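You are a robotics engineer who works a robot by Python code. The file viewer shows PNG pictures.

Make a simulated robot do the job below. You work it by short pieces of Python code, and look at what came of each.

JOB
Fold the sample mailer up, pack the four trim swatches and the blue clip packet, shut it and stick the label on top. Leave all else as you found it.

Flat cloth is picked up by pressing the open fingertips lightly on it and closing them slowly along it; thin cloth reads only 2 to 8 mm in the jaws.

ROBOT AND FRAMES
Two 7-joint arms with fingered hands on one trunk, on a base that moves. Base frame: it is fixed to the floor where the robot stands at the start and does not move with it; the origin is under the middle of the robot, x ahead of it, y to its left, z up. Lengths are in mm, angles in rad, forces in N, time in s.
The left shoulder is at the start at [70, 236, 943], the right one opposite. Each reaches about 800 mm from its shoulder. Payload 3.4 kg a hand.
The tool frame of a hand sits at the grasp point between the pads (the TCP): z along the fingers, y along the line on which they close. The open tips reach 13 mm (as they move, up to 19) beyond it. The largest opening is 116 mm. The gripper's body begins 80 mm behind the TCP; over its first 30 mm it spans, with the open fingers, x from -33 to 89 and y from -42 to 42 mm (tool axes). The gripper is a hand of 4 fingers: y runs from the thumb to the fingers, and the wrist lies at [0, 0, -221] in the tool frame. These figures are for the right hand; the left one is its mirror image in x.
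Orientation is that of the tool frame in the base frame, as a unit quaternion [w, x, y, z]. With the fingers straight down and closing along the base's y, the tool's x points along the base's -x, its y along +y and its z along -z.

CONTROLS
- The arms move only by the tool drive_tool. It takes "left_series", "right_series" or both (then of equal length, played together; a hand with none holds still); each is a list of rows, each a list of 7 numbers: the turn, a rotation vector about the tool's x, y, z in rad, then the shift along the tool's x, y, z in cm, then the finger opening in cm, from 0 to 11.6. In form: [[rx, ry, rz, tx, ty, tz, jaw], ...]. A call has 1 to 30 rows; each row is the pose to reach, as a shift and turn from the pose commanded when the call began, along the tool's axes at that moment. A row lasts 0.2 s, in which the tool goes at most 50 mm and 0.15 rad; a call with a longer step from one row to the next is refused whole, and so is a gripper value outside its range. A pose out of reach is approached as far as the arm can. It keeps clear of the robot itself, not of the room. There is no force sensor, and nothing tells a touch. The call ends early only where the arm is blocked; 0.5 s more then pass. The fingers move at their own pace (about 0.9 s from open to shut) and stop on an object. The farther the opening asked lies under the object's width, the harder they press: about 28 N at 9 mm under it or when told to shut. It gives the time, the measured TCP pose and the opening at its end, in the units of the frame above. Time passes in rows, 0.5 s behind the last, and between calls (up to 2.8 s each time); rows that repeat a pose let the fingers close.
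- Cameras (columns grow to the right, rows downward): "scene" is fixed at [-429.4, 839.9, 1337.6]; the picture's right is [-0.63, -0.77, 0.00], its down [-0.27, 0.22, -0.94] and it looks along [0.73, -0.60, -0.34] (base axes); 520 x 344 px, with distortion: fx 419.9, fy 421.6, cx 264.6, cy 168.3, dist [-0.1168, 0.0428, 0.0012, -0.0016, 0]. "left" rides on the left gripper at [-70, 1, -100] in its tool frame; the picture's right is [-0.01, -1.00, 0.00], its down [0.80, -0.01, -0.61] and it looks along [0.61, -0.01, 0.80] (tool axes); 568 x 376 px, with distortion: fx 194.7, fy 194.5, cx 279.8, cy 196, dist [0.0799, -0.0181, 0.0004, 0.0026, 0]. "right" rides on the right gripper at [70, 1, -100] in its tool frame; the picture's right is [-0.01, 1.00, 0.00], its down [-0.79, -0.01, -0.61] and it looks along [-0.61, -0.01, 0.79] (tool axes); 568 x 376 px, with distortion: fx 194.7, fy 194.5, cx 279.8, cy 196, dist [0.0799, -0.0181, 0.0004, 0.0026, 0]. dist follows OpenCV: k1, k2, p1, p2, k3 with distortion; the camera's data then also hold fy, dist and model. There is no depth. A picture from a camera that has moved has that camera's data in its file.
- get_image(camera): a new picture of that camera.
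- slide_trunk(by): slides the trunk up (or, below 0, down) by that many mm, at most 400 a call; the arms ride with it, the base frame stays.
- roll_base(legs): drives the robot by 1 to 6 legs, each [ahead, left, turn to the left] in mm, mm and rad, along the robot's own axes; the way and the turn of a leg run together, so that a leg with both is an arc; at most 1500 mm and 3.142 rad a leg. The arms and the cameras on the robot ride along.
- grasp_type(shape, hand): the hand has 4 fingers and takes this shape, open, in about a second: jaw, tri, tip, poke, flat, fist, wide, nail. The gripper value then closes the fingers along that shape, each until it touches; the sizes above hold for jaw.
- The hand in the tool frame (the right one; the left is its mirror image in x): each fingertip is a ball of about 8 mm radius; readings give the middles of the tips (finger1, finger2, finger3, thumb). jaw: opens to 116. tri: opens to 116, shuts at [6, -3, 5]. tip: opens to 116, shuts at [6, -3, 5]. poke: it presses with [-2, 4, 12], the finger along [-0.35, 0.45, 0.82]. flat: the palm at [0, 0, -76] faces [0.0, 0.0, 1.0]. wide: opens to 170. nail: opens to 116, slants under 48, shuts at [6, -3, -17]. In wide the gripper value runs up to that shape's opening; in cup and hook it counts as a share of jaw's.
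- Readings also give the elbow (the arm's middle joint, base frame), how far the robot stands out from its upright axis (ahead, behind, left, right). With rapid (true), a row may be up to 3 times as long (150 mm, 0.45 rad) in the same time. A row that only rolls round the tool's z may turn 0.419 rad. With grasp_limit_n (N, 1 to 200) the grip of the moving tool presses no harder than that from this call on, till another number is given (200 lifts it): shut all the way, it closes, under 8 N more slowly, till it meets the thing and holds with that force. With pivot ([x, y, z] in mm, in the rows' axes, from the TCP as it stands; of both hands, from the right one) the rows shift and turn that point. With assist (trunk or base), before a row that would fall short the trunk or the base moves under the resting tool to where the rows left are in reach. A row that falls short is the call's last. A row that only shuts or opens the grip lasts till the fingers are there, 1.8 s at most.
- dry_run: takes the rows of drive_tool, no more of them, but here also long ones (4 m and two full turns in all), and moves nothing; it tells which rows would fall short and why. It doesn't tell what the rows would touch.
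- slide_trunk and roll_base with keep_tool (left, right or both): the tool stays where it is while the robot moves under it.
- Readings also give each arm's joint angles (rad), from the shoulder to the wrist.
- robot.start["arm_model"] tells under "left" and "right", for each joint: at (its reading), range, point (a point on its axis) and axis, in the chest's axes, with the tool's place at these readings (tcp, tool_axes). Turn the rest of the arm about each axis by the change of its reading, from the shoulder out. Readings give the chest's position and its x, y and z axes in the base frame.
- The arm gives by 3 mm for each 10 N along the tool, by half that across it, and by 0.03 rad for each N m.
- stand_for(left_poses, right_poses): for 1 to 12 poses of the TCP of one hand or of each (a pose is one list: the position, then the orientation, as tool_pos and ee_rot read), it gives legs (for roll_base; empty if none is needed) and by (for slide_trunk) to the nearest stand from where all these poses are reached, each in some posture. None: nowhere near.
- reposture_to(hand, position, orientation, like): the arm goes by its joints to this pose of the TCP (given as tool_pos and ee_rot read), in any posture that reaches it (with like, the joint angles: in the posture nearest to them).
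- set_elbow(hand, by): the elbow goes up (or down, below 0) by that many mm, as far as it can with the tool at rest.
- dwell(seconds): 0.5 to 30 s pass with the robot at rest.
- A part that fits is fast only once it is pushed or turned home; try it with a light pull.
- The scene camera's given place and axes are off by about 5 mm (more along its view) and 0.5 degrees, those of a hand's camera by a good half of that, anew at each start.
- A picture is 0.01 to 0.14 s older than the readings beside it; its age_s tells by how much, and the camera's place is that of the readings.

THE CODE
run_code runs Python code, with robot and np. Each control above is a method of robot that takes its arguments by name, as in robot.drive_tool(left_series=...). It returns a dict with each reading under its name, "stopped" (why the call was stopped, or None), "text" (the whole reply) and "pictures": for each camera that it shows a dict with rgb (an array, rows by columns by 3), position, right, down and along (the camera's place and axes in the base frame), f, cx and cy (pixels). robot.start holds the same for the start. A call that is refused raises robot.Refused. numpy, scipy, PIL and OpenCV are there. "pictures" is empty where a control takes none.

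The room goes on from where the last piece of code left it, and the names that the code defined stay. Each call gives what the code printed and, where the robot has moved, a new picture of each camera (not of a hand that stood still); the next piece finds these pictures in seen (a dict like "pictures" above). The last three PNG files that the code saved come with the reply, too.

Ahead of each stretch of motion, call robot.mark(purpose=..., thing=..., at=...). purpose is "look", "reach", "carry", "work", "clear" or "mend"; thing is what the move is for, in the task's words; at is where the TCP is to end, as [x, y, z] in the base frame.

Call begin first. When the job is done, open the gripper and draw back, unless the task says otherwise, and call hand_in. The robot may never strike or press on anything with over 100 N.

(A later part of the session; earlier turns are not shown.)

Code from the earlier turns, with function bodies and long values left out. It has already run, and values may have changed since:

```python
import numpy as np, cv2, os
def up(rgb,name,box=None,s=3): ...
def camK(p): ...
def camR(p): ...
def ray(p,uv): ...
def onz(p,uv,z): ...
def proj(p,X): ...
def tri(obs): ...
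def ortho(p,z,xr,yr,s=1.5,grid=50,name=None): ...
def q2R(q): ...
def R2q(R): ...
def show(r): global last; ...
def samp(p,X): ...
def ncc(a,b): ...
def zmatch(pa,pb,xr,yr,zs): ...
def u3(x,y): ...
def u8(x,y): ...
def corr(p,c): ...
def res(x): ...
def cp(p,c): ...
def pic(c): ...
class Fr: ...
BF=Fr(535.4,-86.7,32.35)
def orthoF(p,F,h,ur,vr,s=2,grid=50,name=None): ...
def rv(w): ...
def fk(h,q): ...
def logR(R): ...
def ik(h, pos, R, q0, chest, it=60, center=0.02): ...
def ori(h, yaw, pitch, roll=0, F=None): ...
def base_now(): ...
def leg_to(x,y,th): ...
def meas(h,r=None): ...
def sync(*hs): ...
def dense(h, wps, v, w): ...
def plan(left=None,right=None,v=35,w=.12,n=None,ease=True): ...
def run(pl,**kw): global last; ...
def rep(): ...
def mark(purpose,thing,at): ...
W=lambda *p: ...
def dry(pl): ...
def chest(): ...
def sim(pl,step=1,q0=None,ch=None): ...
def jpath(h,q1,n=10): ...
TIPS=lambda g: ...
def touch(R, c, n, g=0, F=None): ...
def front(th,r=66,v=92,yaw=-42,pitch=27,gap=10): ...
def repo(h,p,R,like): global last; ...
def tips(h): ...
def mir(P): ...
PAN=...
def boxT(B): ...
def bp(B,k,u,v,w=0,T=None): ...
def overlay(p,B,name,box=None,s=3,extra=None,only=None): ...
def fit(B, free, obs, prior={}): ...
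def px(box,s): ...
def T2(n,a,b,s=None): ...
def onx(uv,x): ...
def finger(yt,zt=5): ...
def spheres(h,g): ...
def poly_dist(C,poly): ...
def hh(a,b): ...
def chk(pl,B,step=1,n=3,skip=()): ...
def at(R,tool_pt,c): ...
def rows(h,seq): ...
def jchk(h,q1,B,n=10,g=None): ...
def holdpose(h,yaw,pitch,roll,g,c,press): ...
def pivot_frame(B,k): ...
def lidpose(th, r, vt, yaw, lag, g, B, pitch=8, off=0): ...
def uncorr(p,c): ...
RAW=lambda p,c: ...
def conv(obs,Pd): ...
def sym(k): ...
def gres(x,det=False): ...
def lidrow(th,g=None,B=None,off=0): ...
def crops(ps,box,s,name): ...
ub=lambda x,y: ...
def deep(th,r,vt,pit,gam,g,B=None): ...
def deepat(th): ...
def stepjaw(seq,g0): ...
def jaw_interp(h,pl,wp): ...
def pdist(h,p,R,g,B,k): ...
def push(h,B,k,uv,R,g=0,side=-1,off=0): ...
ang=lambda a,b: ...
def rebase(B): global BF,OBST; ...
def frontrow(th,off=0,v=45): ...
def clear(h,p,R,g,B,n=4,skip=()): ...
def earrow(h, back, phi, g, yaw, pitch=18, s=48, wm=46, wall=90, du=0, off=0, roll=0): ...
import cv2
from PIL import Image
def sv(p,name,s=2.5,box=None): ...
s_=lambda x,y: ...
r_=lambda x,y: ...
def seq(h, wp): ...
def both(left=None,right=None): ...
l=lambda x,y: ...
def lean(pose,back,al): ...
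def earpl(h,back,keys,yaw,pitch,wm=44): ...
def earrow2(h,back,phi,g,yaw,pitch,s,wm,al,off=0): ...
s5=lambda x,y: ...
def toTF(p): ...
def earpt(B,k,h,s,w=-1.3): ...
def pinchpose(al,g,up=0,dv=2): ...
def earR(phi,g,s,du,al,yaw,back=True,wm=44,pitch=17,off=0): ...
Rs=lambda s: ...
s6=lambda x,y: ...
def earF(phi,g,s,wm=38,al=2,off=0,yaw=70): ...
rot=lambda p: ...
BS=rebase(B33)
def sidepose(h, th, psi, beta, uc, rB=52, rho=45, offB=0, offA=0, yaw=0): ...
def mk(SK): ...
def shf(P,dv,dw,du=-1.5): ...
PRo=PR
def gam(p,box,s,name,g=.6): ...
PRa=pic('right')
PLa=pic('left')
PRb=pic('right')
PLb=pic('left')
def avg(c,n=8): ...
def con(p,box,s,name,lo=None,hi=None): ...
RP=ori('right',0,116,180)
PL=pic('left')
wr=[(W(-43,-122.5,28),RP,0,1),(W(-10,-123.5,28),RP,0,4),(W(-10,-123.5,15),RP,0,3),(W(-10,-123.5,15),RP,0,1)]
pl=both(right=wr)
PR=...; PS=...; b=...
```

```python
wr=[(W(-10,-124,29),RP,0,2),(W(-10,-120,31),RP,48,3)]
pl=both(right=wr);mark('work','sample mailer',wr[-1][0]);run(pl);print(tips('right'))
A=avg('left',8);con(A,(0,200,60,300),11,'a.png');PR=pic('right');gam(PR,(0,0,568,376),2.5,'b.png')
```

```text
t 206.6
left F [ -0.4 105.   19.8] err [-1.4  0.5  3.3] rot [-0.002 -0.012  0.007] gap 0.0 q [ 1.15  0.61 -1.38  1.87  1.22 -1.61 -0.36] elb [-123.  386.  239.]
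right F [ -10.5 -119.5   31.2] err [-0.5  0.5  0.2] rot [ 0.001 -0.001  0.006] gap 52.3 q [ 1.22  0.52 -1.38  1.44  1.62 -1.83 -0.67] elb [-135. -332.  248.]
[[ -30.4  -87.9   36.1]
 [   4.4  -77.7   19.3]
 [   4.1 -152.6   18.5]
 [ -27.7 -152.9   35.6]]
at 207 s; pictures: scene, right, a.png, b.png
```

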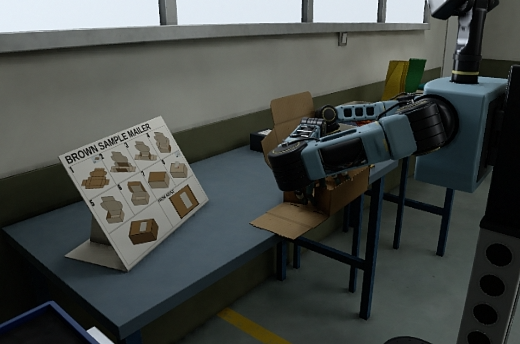

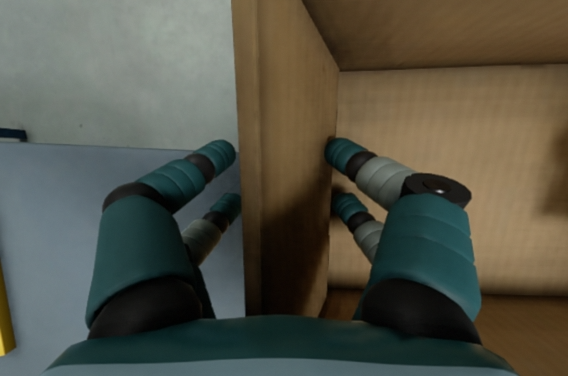

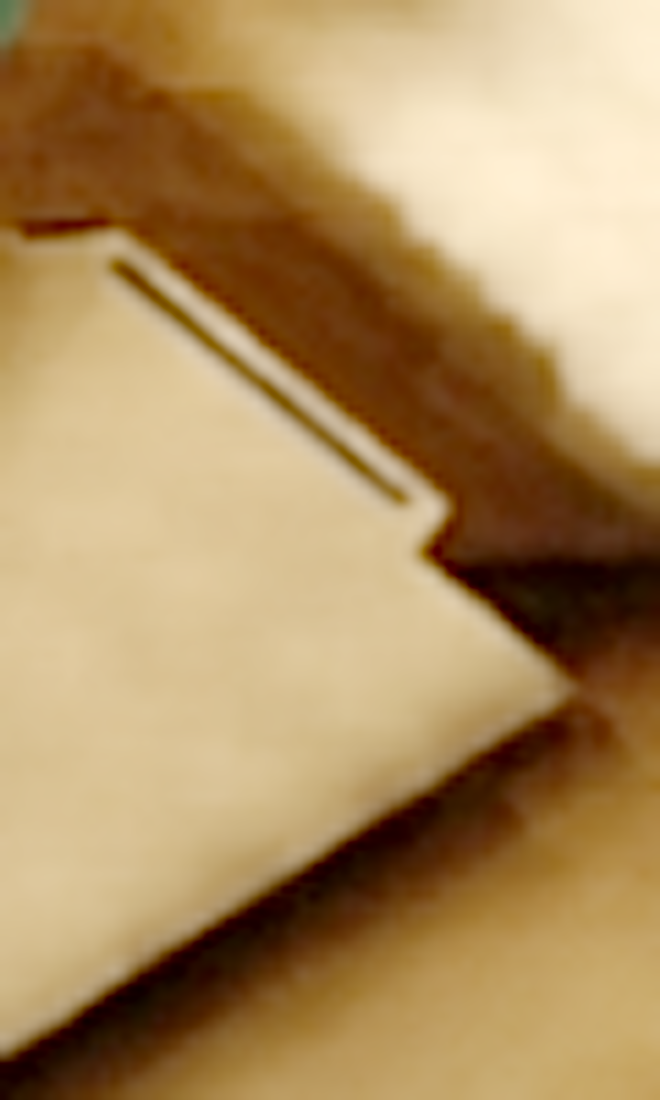

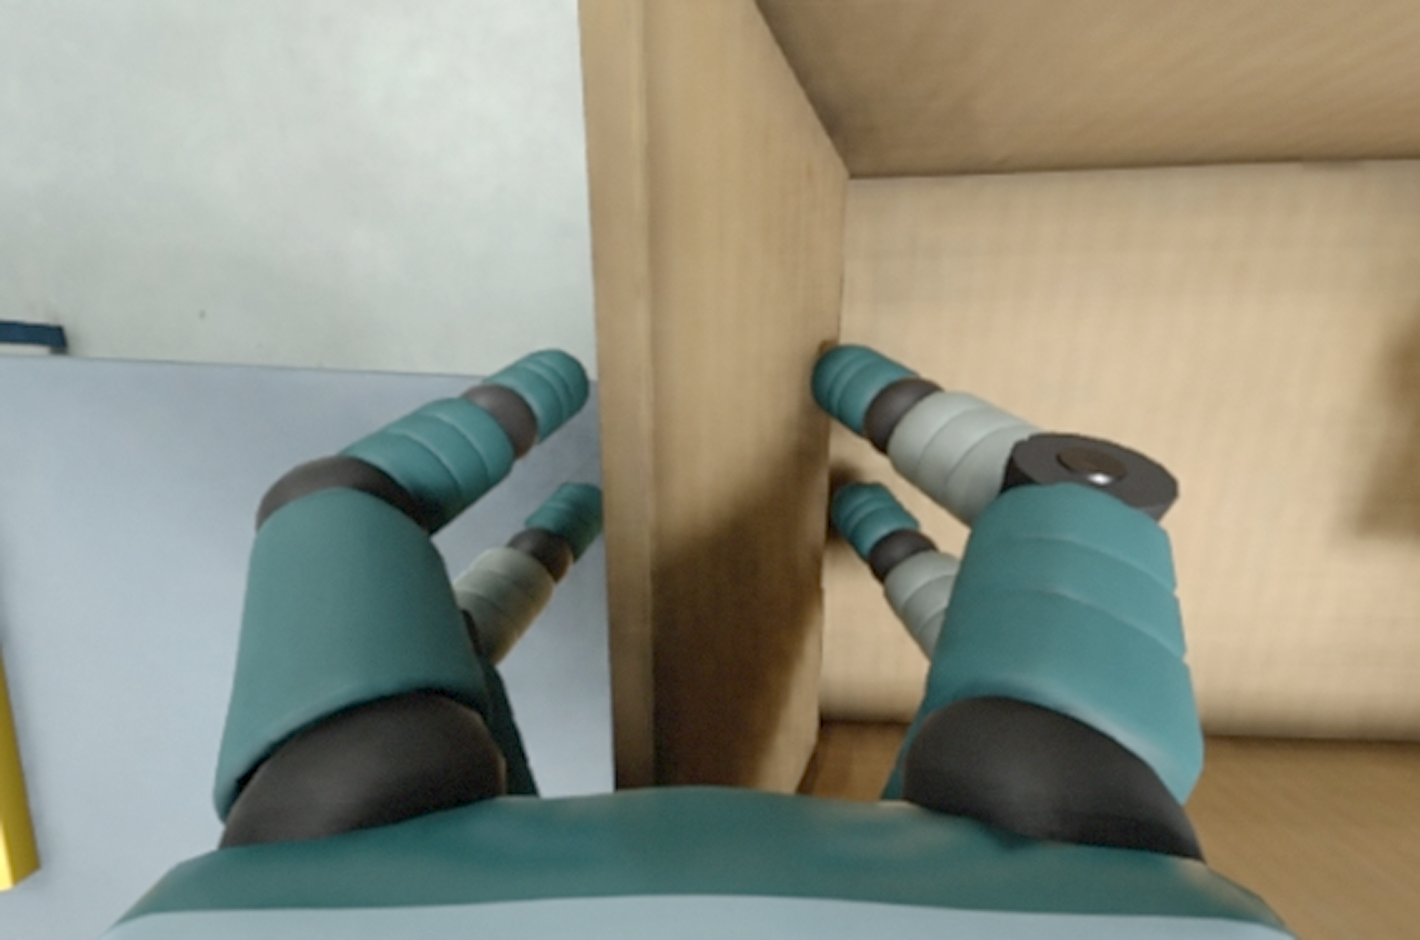

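```python
import inspect
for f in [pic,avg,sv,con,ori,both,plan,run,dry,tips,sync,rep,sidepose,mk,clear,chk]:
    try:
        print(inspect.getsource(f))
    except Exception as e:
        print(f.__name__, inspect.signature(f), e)
S=avg('scene',4); L=avg('left',4); R=avg('right',4)
sv(S,'s.png',5,(200,70,420,250))
sv(L,'l.png',2.5)
sv(R,'r.png',2.5)
```

```text
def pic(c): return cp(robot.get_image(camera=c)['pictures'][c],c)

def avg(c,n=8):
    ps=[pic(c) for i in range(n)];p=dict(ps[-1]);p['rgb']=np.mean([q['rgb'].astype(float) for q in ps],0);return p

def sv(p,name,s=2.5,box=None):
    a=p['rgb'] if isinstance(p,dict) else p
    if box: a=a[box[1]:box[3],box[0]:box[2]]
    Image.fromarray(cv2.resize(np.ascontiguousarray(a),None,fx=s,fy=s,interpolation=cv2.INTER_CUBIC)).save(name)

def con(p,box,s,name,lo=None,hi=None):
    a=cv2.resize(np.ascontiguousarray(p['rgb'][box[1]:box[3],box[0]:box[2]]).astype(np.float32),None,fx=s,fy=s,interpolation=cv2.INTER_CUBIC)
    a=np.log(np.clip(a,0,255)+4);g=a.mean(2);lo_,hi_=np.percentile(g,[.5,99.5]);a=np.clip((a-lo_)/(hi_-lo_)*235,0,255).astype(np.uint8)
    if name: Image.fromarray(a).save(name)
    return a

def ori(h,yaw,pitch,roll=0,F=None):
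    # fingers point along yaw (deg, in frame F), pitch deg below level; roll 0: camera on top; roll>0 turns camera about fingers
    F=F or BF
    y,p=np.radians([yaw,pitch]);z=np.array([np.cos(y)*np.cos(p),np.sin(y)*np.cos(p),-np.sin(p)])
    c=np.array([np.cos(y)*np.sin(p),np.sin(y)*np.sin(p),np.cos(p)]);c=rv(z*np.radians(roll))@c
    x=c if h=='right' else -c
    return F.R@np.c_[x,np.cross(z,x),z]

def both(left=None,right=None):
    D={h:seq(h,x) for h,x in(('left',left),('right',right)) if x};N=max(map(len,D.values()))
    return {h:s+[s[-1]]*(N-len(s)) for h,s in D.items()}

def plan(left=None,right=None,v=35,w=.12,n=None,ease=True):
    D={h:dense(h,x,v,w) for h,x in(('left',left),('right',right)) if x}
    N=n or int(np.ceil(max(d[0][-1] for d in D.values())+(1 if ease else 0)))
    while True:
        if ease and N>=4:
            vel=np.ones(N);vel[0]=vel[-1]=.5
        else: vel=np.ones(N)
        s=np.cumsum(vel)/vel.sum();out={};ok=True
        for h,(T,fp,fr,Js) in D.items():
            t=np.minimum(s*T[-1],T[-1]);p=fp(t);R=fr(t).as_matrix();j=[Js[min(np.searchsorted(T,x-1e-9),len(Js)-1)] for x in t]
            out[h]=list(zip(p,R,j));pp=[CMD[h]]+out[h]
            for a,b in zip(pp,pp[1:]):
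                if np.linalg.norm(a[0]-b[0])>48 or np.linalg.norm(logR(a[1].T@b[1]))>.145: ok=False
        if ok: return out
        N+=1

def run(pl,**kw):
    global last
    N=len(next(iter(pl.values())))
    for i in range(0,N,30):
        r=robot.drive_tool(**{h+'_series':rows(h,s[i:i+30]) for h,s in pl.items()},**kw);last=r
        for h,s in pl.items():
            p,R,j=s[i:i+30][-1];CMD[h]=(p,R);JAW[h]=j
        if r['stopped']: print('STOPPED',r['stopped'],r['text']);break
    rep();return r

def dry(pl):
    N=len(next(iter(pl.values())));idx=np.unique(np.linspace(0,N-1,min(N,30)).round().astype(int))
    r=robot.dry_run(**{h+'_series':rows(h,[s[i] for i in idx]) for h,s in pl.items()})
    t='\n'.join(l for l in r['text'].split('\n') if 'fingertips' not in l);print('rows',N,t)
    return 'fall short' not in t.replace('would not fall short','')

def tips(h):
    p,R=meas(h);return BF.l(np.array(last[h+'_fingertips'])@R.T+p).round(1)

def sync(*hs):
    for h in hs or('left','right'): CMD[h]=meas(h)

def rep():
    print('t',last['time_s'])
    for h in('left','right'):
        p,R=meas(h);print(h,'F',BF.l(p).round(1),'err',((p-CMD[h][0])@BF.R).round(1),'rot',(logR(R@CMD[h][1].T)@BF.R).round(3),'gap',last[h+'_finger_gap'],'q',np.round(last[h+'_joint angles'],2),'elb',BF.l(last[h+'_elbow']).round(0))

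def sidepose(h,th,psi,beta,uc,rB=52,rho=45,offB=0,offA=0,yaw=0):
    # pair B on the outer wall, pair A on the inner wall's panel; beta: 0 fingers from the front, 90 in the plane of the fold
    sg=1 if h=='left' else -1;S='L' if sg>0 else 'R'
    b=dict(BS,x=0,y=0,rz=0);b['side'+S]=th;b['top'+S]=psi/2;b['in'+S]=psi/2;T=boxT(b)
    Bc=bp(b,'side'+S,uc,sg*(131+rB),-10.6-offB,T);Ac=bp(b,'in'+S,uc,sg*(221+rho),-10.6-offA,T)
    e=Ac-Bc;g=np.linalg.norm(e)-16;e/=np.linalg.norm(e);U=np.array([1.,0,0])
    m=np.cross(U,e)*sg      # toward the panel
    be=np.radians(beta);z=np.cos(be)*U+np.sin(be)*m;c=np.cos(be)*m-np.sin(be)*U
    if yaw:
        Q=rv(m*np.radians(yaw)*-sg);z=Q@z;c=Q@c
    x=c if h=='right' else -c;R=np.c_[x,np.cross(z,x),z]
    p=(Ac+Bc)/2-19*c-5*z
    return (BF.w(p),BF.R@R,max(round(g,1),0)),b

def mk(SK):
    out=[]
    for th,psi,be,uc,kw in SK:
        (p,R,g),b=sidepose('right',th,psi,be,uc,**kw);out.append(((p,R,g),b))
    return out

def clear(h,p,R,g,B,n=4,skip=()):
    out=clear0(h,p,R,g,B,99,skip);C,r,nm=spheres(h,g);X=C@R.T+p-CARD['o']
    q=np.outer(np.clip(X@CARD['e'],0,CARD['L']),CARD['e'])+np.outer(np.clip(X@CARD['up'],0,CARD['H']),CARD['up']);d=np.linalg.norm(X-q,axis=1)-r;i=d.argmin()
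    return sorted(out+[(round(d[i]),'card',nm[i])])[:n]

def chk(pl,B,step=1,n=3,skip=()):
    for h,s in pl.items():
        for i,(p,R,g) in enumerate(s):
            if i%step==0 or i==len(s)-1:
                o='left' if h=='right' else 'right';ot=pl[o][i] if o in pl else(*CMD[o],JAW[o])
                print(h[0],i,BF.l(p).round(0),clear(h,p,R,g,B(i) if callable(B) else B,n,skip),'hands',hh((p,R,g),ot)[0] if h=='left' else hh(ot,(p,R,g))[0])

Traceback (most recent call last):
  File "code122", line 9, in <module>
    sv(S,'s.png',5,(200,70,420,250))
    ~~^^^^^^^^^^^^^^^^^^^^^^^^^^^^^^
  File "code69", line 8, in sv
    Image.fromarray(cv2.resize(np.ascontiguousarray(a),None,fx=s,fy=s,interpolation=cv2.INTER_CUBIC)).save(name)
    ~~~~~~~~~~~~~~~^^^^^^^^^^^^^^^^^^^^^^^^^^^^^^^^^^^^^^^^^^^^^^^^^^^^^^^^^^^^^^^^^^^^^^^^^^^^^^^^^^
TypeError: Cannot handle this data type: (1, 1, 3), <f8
at 207 s; pictures: none, as the robot has not moved
```

```python
def sv(p,name,s=2.5,box=None):
    a=p['rgb'] if isinstance(p,dict) else p
    if box: a=a[box[1]:box[3],box[0]:box[2]]
    Image.fromarray(np.clip(cv2.resize(np.ascontiguousarray(a).astype(np.float32),None,fx=s,fy=s,interpolation=cv2.INTER_CUBIC),0,255).astype(np.uint8)).save(name)
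sv(S,'s.png',5,(200,70,420,250))
sv(L,'l.png',2.5)
sv(R,'r.png',2.5)
rep();print(tips('right'),tips('left'));print(BS)
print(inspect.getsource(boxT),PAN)
```

```text
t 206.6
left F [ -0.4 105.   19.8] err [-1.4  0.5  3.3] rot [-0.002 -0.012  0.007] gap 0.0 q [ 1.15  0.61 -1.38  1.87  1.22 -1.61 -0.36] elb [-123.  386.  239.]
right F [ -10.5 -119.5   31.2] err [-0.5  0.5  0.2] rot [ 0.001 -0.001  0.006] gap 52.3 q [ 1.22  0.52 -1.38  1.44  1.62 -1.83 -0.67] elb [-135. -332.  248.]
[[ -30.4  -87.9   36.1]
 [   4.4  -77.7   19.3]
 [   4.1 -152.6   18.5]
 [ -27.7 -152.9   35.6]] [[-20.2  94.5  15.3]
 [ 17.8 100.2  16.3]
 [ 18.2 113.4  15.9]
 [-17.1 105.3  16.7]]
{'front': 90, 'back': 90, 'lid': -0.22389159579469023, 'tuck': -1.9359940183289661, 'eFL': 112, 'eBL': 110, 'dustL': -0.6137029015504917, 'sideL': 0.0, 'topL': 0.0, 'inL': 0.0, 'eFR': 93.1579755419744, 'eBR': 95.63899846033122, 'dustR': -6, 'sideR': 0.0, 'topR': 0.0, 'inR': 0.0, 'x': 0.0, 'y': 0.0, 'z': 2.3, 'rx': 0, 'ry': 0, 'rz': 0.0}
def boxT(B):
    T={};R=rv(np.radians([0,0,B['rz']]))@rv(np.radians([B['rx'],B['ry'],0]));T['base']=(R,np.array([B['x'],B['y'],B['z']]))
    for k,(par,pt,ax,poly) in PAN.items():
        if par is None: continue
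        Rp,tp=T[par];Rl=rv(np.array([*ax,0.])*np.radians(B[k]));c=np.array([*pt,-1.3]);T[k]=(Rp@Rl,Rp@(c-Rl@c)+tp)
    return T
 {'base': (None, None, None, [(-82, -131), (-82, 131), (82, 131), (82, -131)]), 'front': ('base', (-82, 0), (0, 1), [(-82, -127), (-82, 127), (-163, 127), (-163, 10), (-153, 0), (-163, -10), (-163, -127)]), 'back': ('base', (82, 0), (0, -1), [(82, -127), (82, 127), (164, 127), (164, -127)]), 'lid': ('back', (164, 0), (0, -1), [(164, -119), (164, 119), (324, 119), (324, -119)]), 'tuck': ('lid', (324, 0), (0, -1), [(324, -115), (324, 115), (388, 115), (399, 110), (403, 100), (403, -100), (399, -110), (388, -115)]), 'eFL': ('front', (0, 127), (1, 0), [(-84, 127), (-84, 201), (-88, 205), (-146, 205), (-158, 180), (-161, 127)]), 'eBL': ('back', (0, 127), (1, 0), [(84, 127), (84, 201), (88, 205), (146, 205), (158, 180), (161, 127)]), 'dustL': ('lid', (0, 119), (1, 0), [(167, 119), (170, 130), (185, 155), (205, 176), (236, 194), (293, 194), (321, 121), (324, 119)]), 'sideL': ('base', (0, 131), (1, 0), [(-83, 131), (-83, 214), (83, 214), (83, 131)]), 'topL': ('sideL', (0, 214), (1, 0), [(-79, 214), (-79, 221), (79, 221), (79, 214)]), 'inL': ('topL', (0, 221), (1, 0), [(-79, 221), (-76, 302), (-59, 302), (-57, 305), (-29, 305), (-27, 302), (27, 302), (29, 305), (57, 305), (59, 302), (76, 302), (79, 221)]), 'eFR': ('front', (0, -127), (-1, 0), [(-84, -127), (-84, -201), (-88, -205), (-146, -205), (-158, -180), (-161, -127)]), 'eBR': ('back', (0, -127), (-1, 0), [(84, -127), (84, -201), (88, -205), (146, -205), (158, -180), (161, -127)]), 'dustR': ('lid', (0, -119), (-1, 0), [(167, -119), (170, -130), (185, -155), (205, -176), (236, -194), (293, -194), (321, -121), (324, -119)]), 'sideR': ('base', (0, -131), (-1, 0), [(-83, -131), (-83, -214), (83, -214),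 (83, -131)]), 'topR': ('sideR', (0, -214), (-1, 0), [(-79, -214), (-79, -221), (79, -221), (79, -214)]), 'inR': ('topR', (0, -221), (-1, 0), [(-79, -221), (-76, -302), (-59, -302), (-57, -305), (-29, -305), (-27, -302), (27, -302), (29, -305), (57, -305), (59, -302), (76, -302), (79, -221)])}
at 207 s; pictures: s.png, l.png, r.png
```

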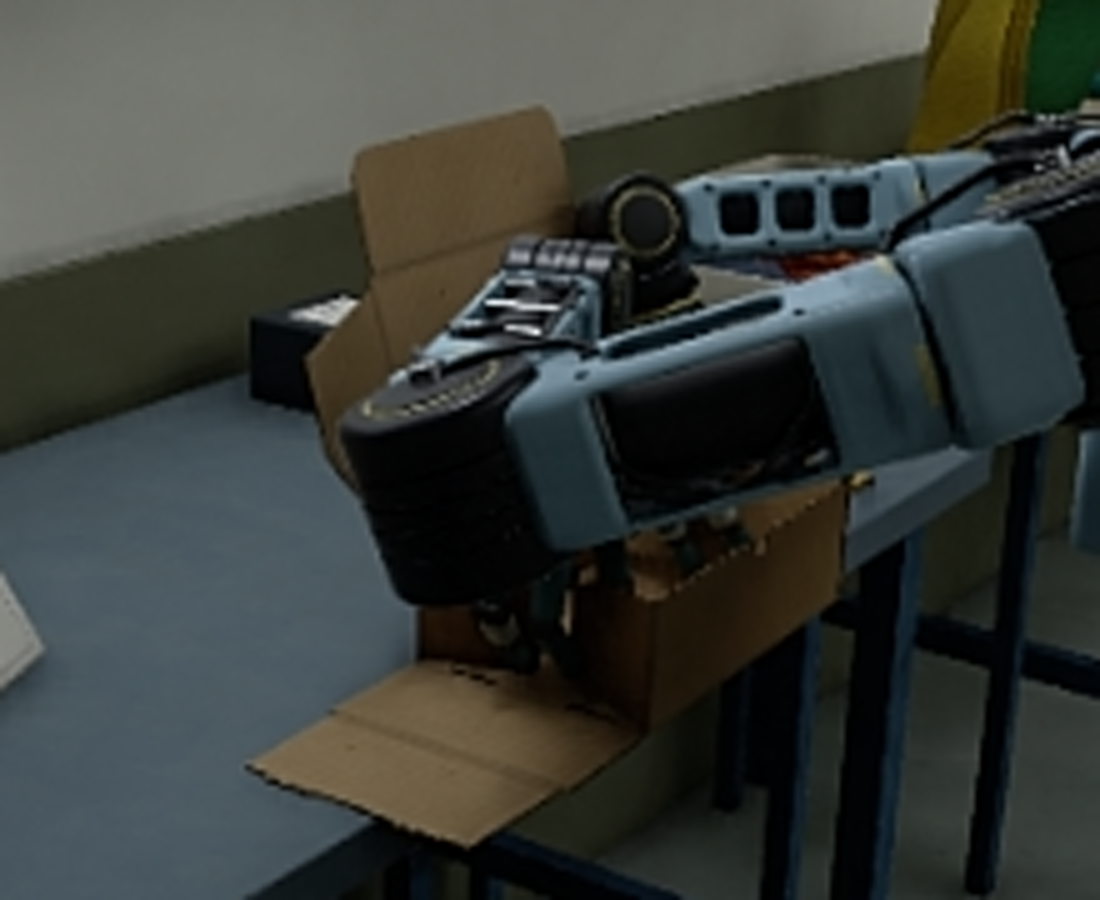

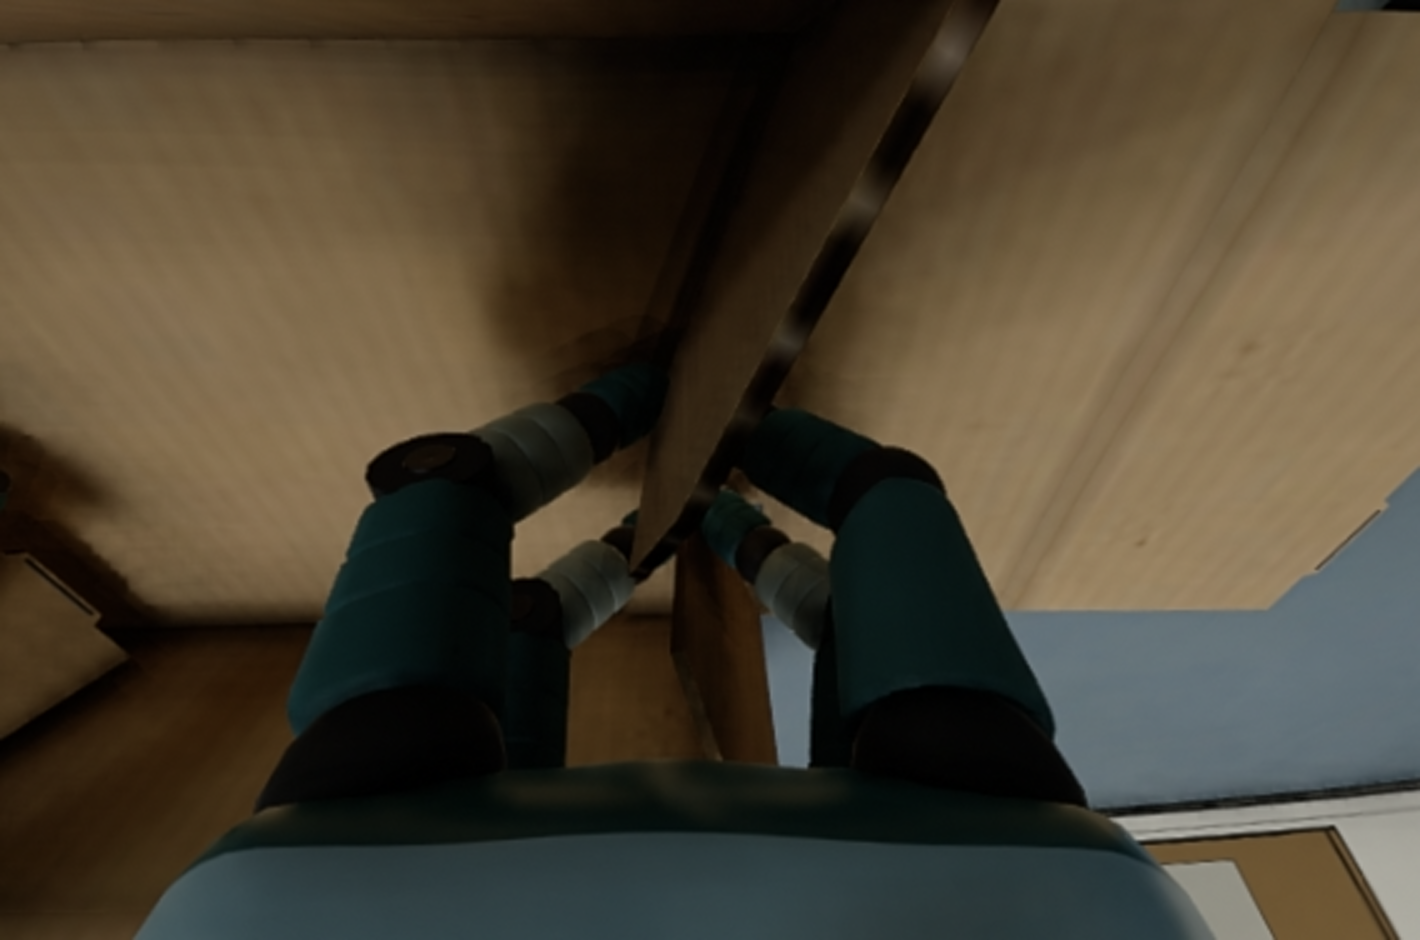

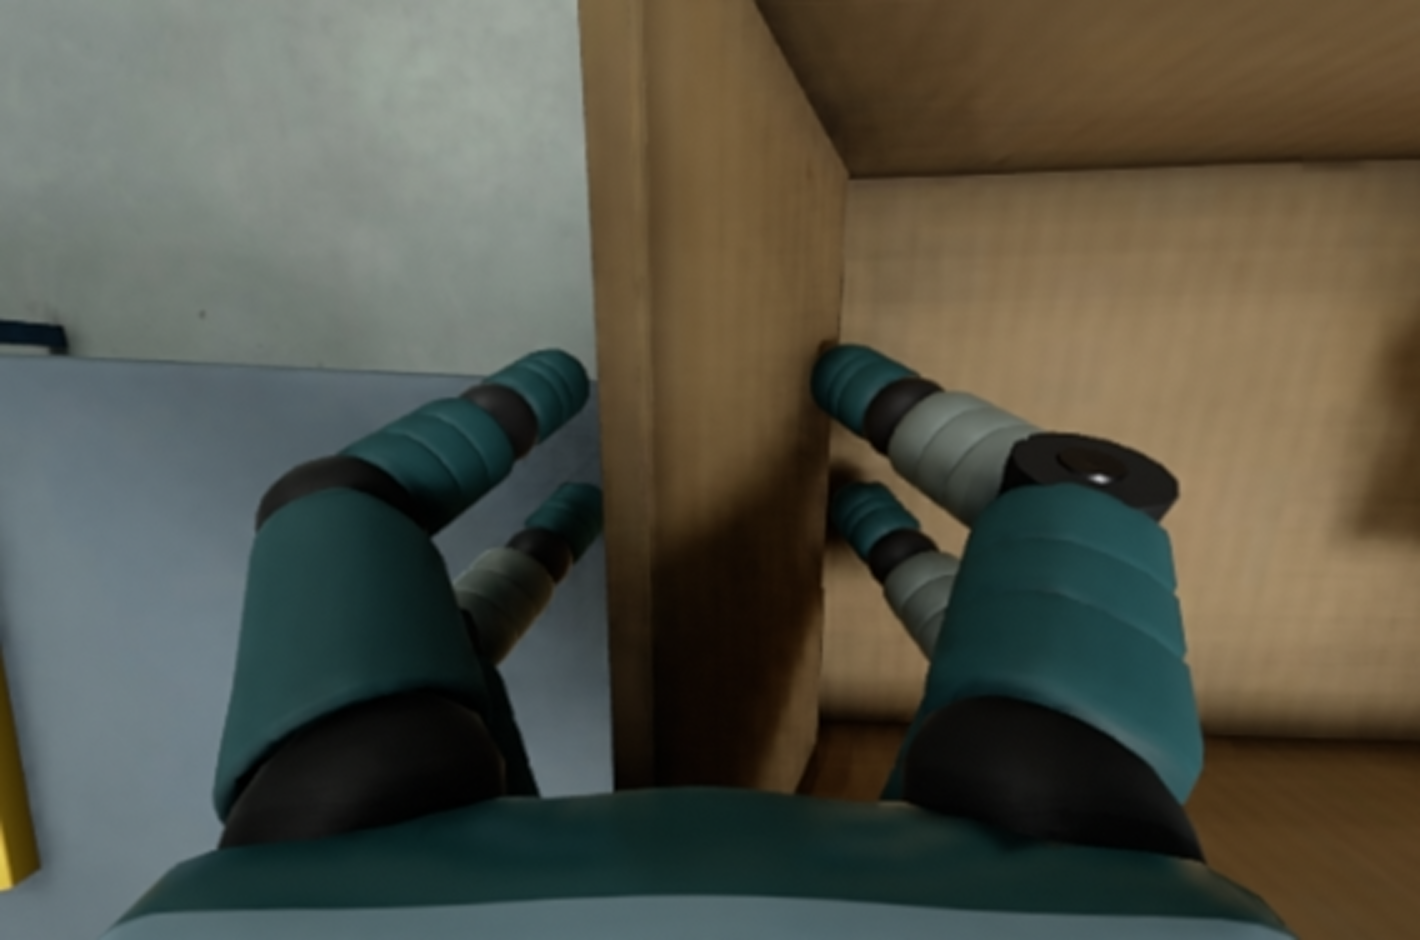

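```python
ks=[k for k,v in globals().items() if isinstance(v,dict) and ('rgb' in v or any(isinstance(x,dict) and 'rgb' in x for x in v.values()) or 'time_s' in v)]
sv(PRa,'a.png',2.5); sv(PRb,'b.png',2.5)
a=con(PLa,(0,190,70,310),8,None);b=con(PLb,(0,190,70,310),8,None);c=con(L,(0,190,70,310),8,None)
Image.fromarray(np.concatenate([a,b,c],1)).save('c.png')
for p in (PRo,PRa,PRb,R): print(BF.l(np.array(p['position'])).round(1))
```

```text
[ -72.9 -117.3  137.5]
[ -71.7 -128.7  132.3]
[ -72.2 -130.   126.3]
[ -31.8 -120.4  148.8]
at 207 s; pictures: a.png, b.png, c.png
```

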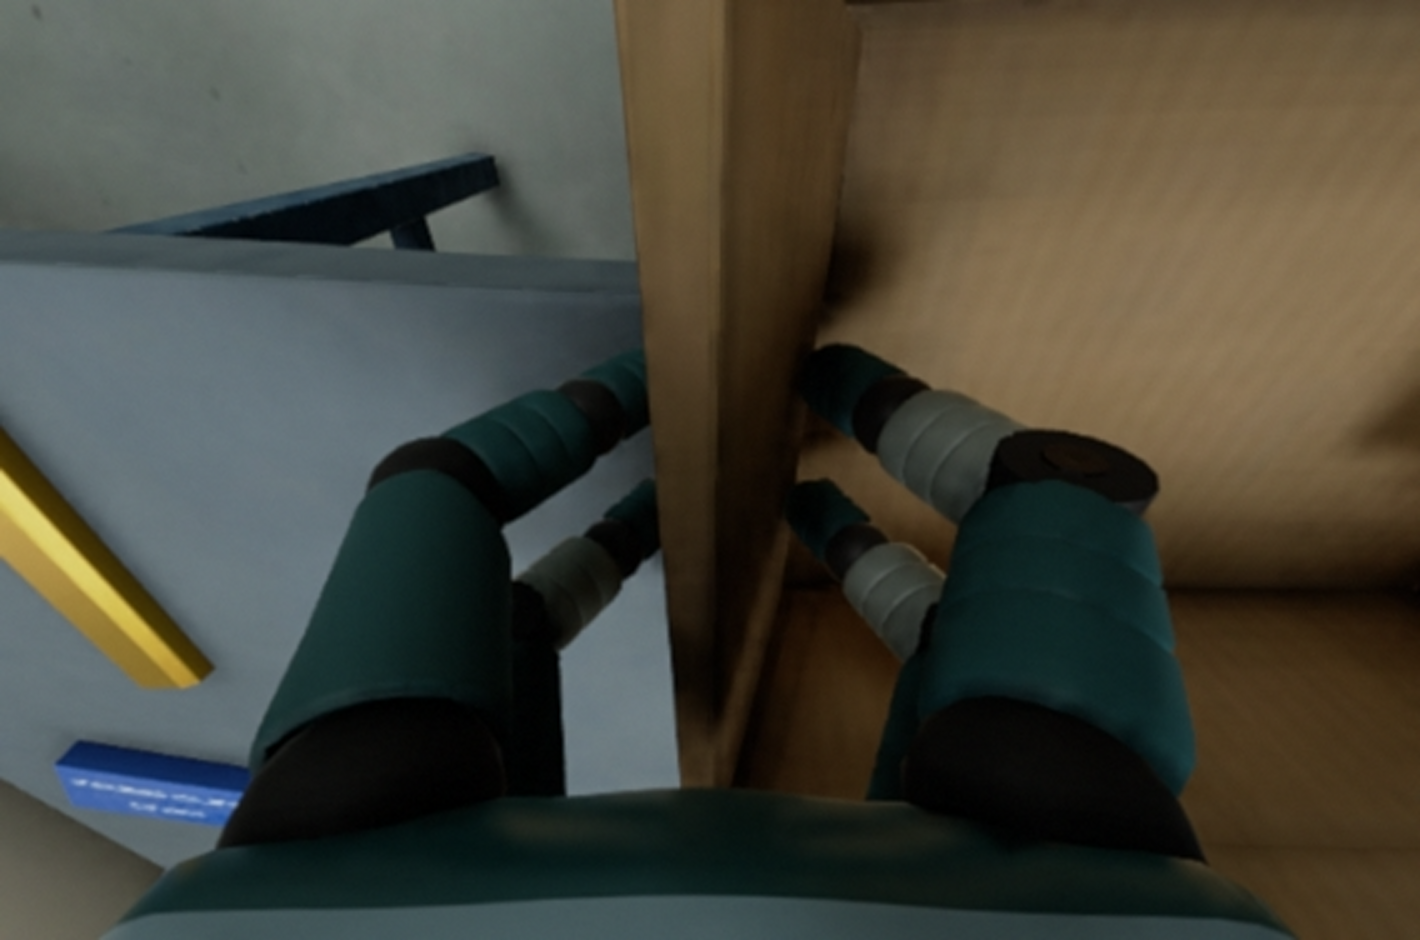

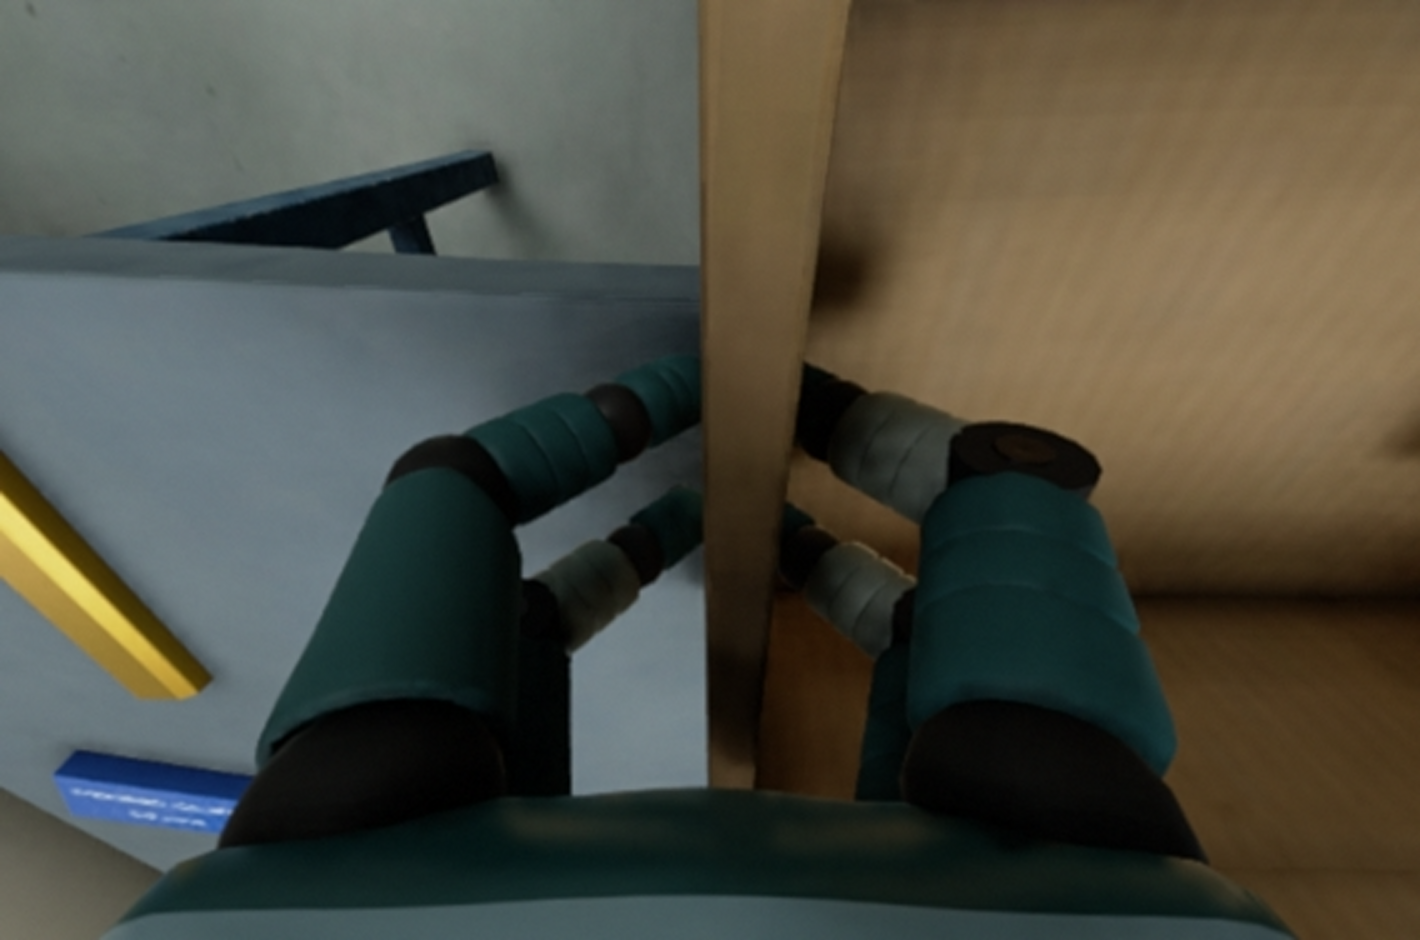

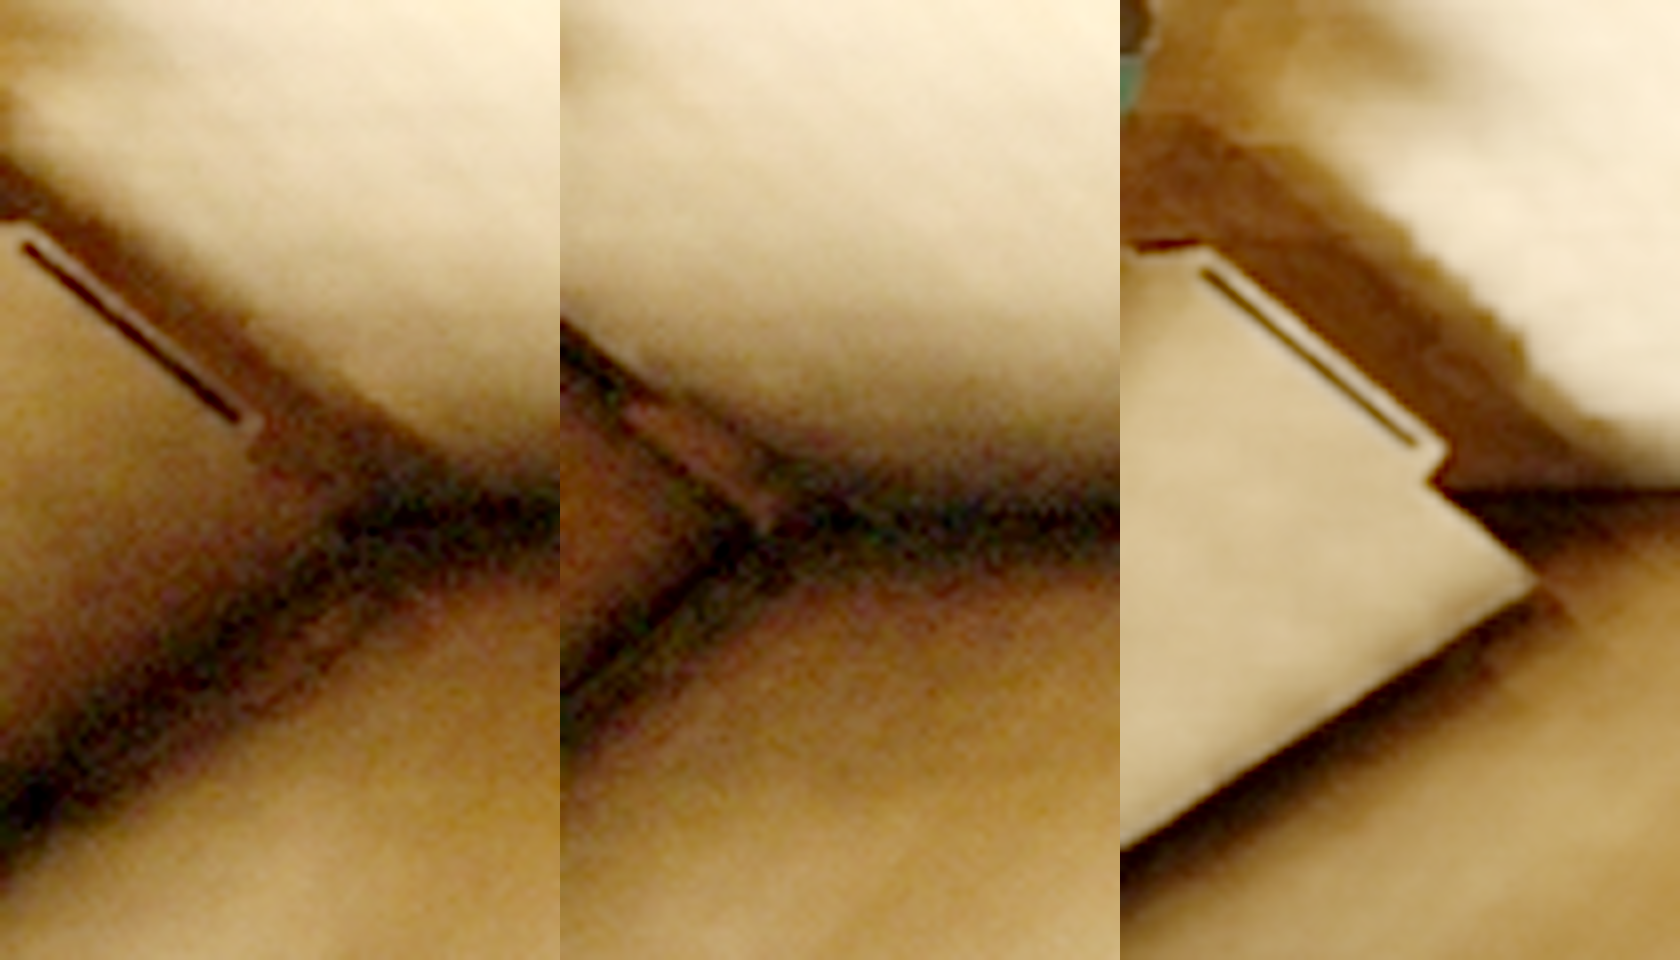

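```python
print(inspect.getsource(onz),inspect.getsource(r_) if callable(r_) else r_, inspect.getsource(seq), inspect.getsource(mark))
for nm,pts in dict(outer=[(580,0),(597,400),(612,790)],mid=[(628,20),(640,400)],inner=[(648,0),(652,400),(656,790)]).items():
    print(nm,[BF.l(onz(R,r_(*q),802+84.5)).round(1) for q in pts])
print('floor/front',[BF.l(onz(R,r_(*q),802+1)).round(1) for q in [(850,179),(1420,160)]])
print('floor/back',[BF.l(onz(R,r_(*q),802+1)).round(1) for q in [(820,722),(1420,742)]])
```

```text
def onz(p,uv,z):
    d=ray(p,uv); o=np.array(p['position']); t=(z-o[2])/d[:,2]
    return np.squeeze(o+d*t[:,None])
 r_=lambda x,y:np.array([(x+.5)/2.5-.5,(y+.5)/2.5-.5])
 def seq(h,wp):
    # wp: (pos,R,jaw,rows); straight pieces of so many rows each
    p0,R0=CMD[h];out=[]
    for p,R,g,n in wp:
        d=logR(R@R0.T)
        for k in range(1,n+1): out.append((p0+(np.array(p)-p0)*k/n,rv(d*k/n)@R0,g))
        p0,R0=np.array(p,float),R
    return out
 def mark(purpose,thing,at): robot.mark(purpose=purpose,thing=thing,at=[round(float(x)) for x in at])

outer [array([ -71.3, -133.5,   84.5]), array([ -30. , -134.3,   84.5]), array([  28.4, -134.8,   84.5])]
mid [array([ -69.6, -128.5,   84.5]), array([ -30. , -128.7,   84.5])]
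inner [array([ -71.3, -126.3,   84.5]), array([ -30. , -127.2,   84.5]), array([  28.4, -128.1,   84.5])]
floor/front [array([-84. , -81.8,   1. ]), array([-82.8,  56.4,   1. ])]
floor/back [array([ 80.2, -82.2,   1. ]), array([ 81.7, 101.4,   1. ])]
at 207 s; pictures: none, as the robot has not moved
```

```python
p=W(-10.5,-125,31)
mark('work','right inner wall of the mailer: press it out against the ears',p)
r=run(both(right=[(p,RP,0,3),(p,RP,0,5)]),grasp_limit_n=11)
print(tips('right'));print([l for l in r['text'].split('\n') if 'click' in l.lower() or 'sound' in l.lower()])
L1=avg('left',10);R1=avg('right',3)
con(L1,(0,200,60,300),11,'c.png');sv(R1,'r.png')
```

```text
t 208.9
left F [ -0.2 104.9  19.8] err [-1.2  0.4  3.3] rot [-0.002 -0.012  0.007] gap 0.0 q [ 1.15  0.61 -1.38  1.87  1.22 -1.61 -0.36] elb [-124.  387.  239.]
right F [ -10.8 -129.6   29.3] err [-0.3 -4.6 -1.7] rot [-0.003 -0.003  0.002] gap 15.7 q [ 1.22  0.54 -1.38  1.45  1.61 -1.83 -0.68] elb [-136. -336.  251.]
[[ -28.7 -112.8   36.1]
 [   5.8 -110.    19.5]
 [   5.7 -135.    19.9]
 [ -27.7 -135.4   35. ]]
[]
at 209 s; pictures: scene, right, c.png, r.png
```

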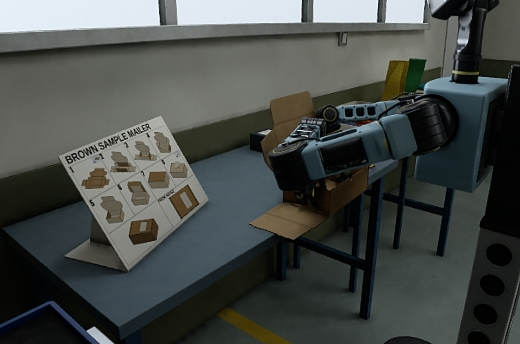

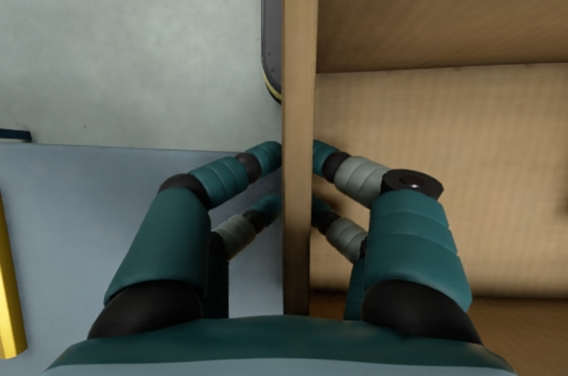

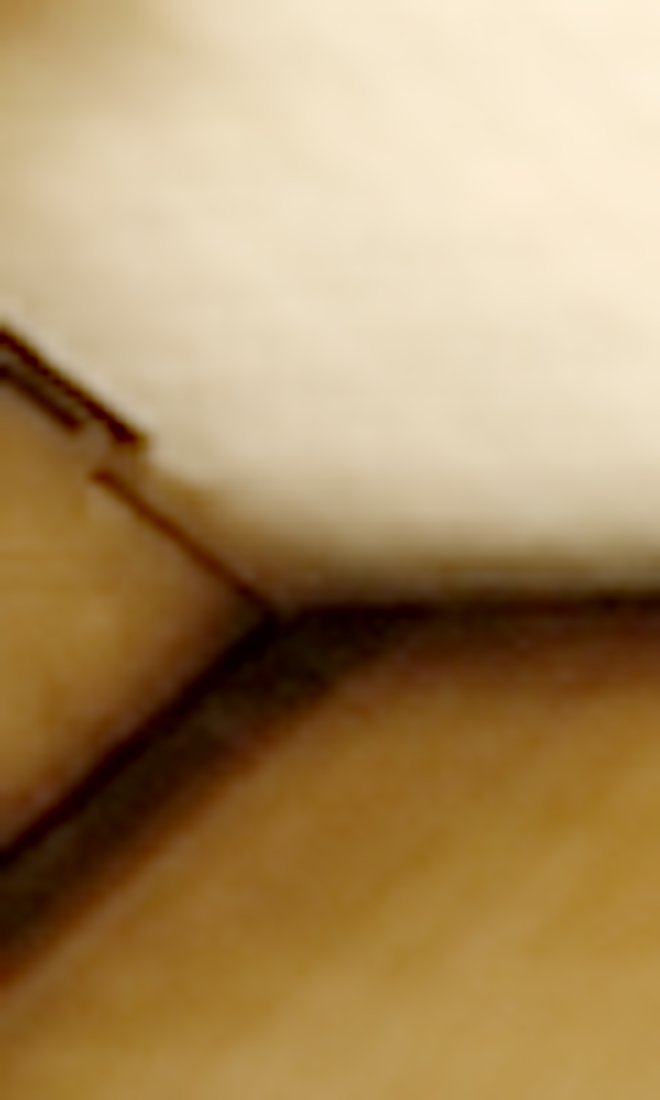

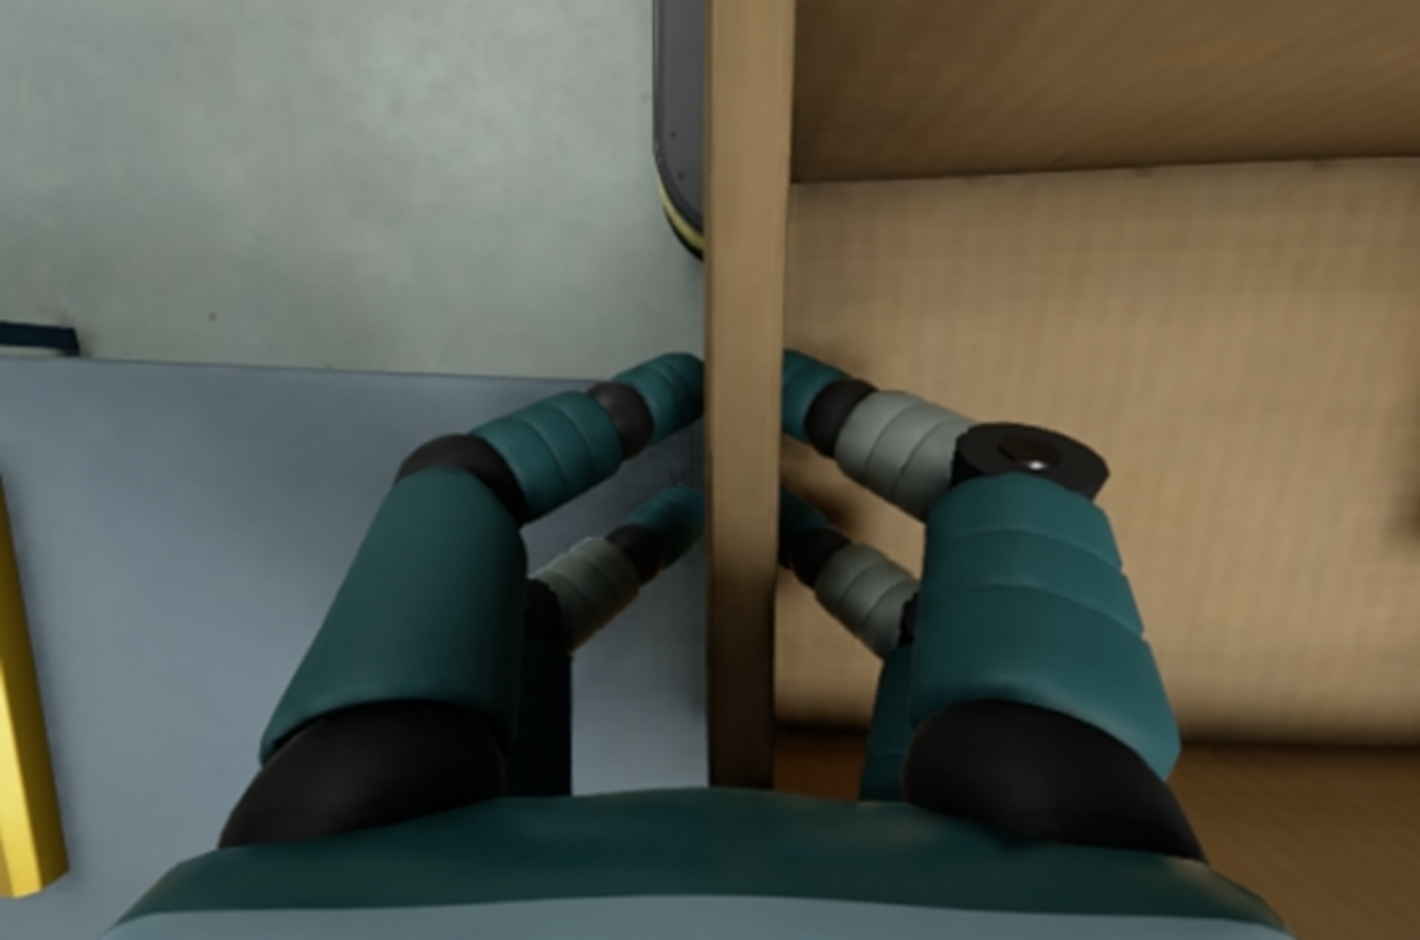

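```python
sv(L1,'l.png',2.5);L1=avg('left',24)
con(L1,(0,215,45,270),18,'c.png')
S1=avg('scene',6);sv(S1,'s.png',5,(200,70,420,250))
print(r['text'])
print(BF.l(np.array(R1['position'])),BF.l(np.array(R['position'])))
```

```text
time_s: 208.9
left_tool_pos: [377.8, 7.3, 821.8]
left_ee_rot: [0.0, 0.996, 0.093, 0.006]
left_finger_gap: 0.0
left_shape: jaw
left_fingertips: [[-19.4, 11.3, 4.3], [18.3, 4.0, 3.7], [18.7, -9.6, 4.7], [-16.7, 0.4, 2.9]]
left_joint angles: [1.154, 0.614, -1.377, 1.871, 1.22, -1.614, -0.361]
left_elbow: [193.4, 253.9, 1040.7]
right_tool_pos: [420.6, -223.5, 831.3]
right_ee_rot: [-0.222, -0.112, 0.968, -0.027]
right_finger_gap: 15.7
right_shape: jaw
right_fingertips: [[19.1, 16.8, 1.6], [-19.2, 19.6, 1.5], [-18.9, -5.4, 1.3], [17.7, -5.8, 2.3]]
right_joint angles: [1.216, 0.539, -1.381, 1.452, 1.613, -1.834, -0.681]
right_elbow: [345.9, -452.9, 1052.6]
right joints allow a turn about the tool's z of: [3.665, -2.269]
trunk travel left (down, up): [-639.0, 301.0]
robot x, y, heading: [-23.6, -164.5, 0.189]
stands out: [580.0, 263.0, 434.0, 424.0]
chest position: [-19.7, -166.2, 1131.7]
chest axes: [[0.9818, 0.19, -0.0023], [-0.19, 0.9818, 0.0008], [0.0024, -0.0004, 1.0]]
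[ -31.38297492 -128.60947715  146.7337813 ] [ -31.82877664 -120.38307021  148.82784677]
at 209 s; pictures: l.png, c.png, s.png
```

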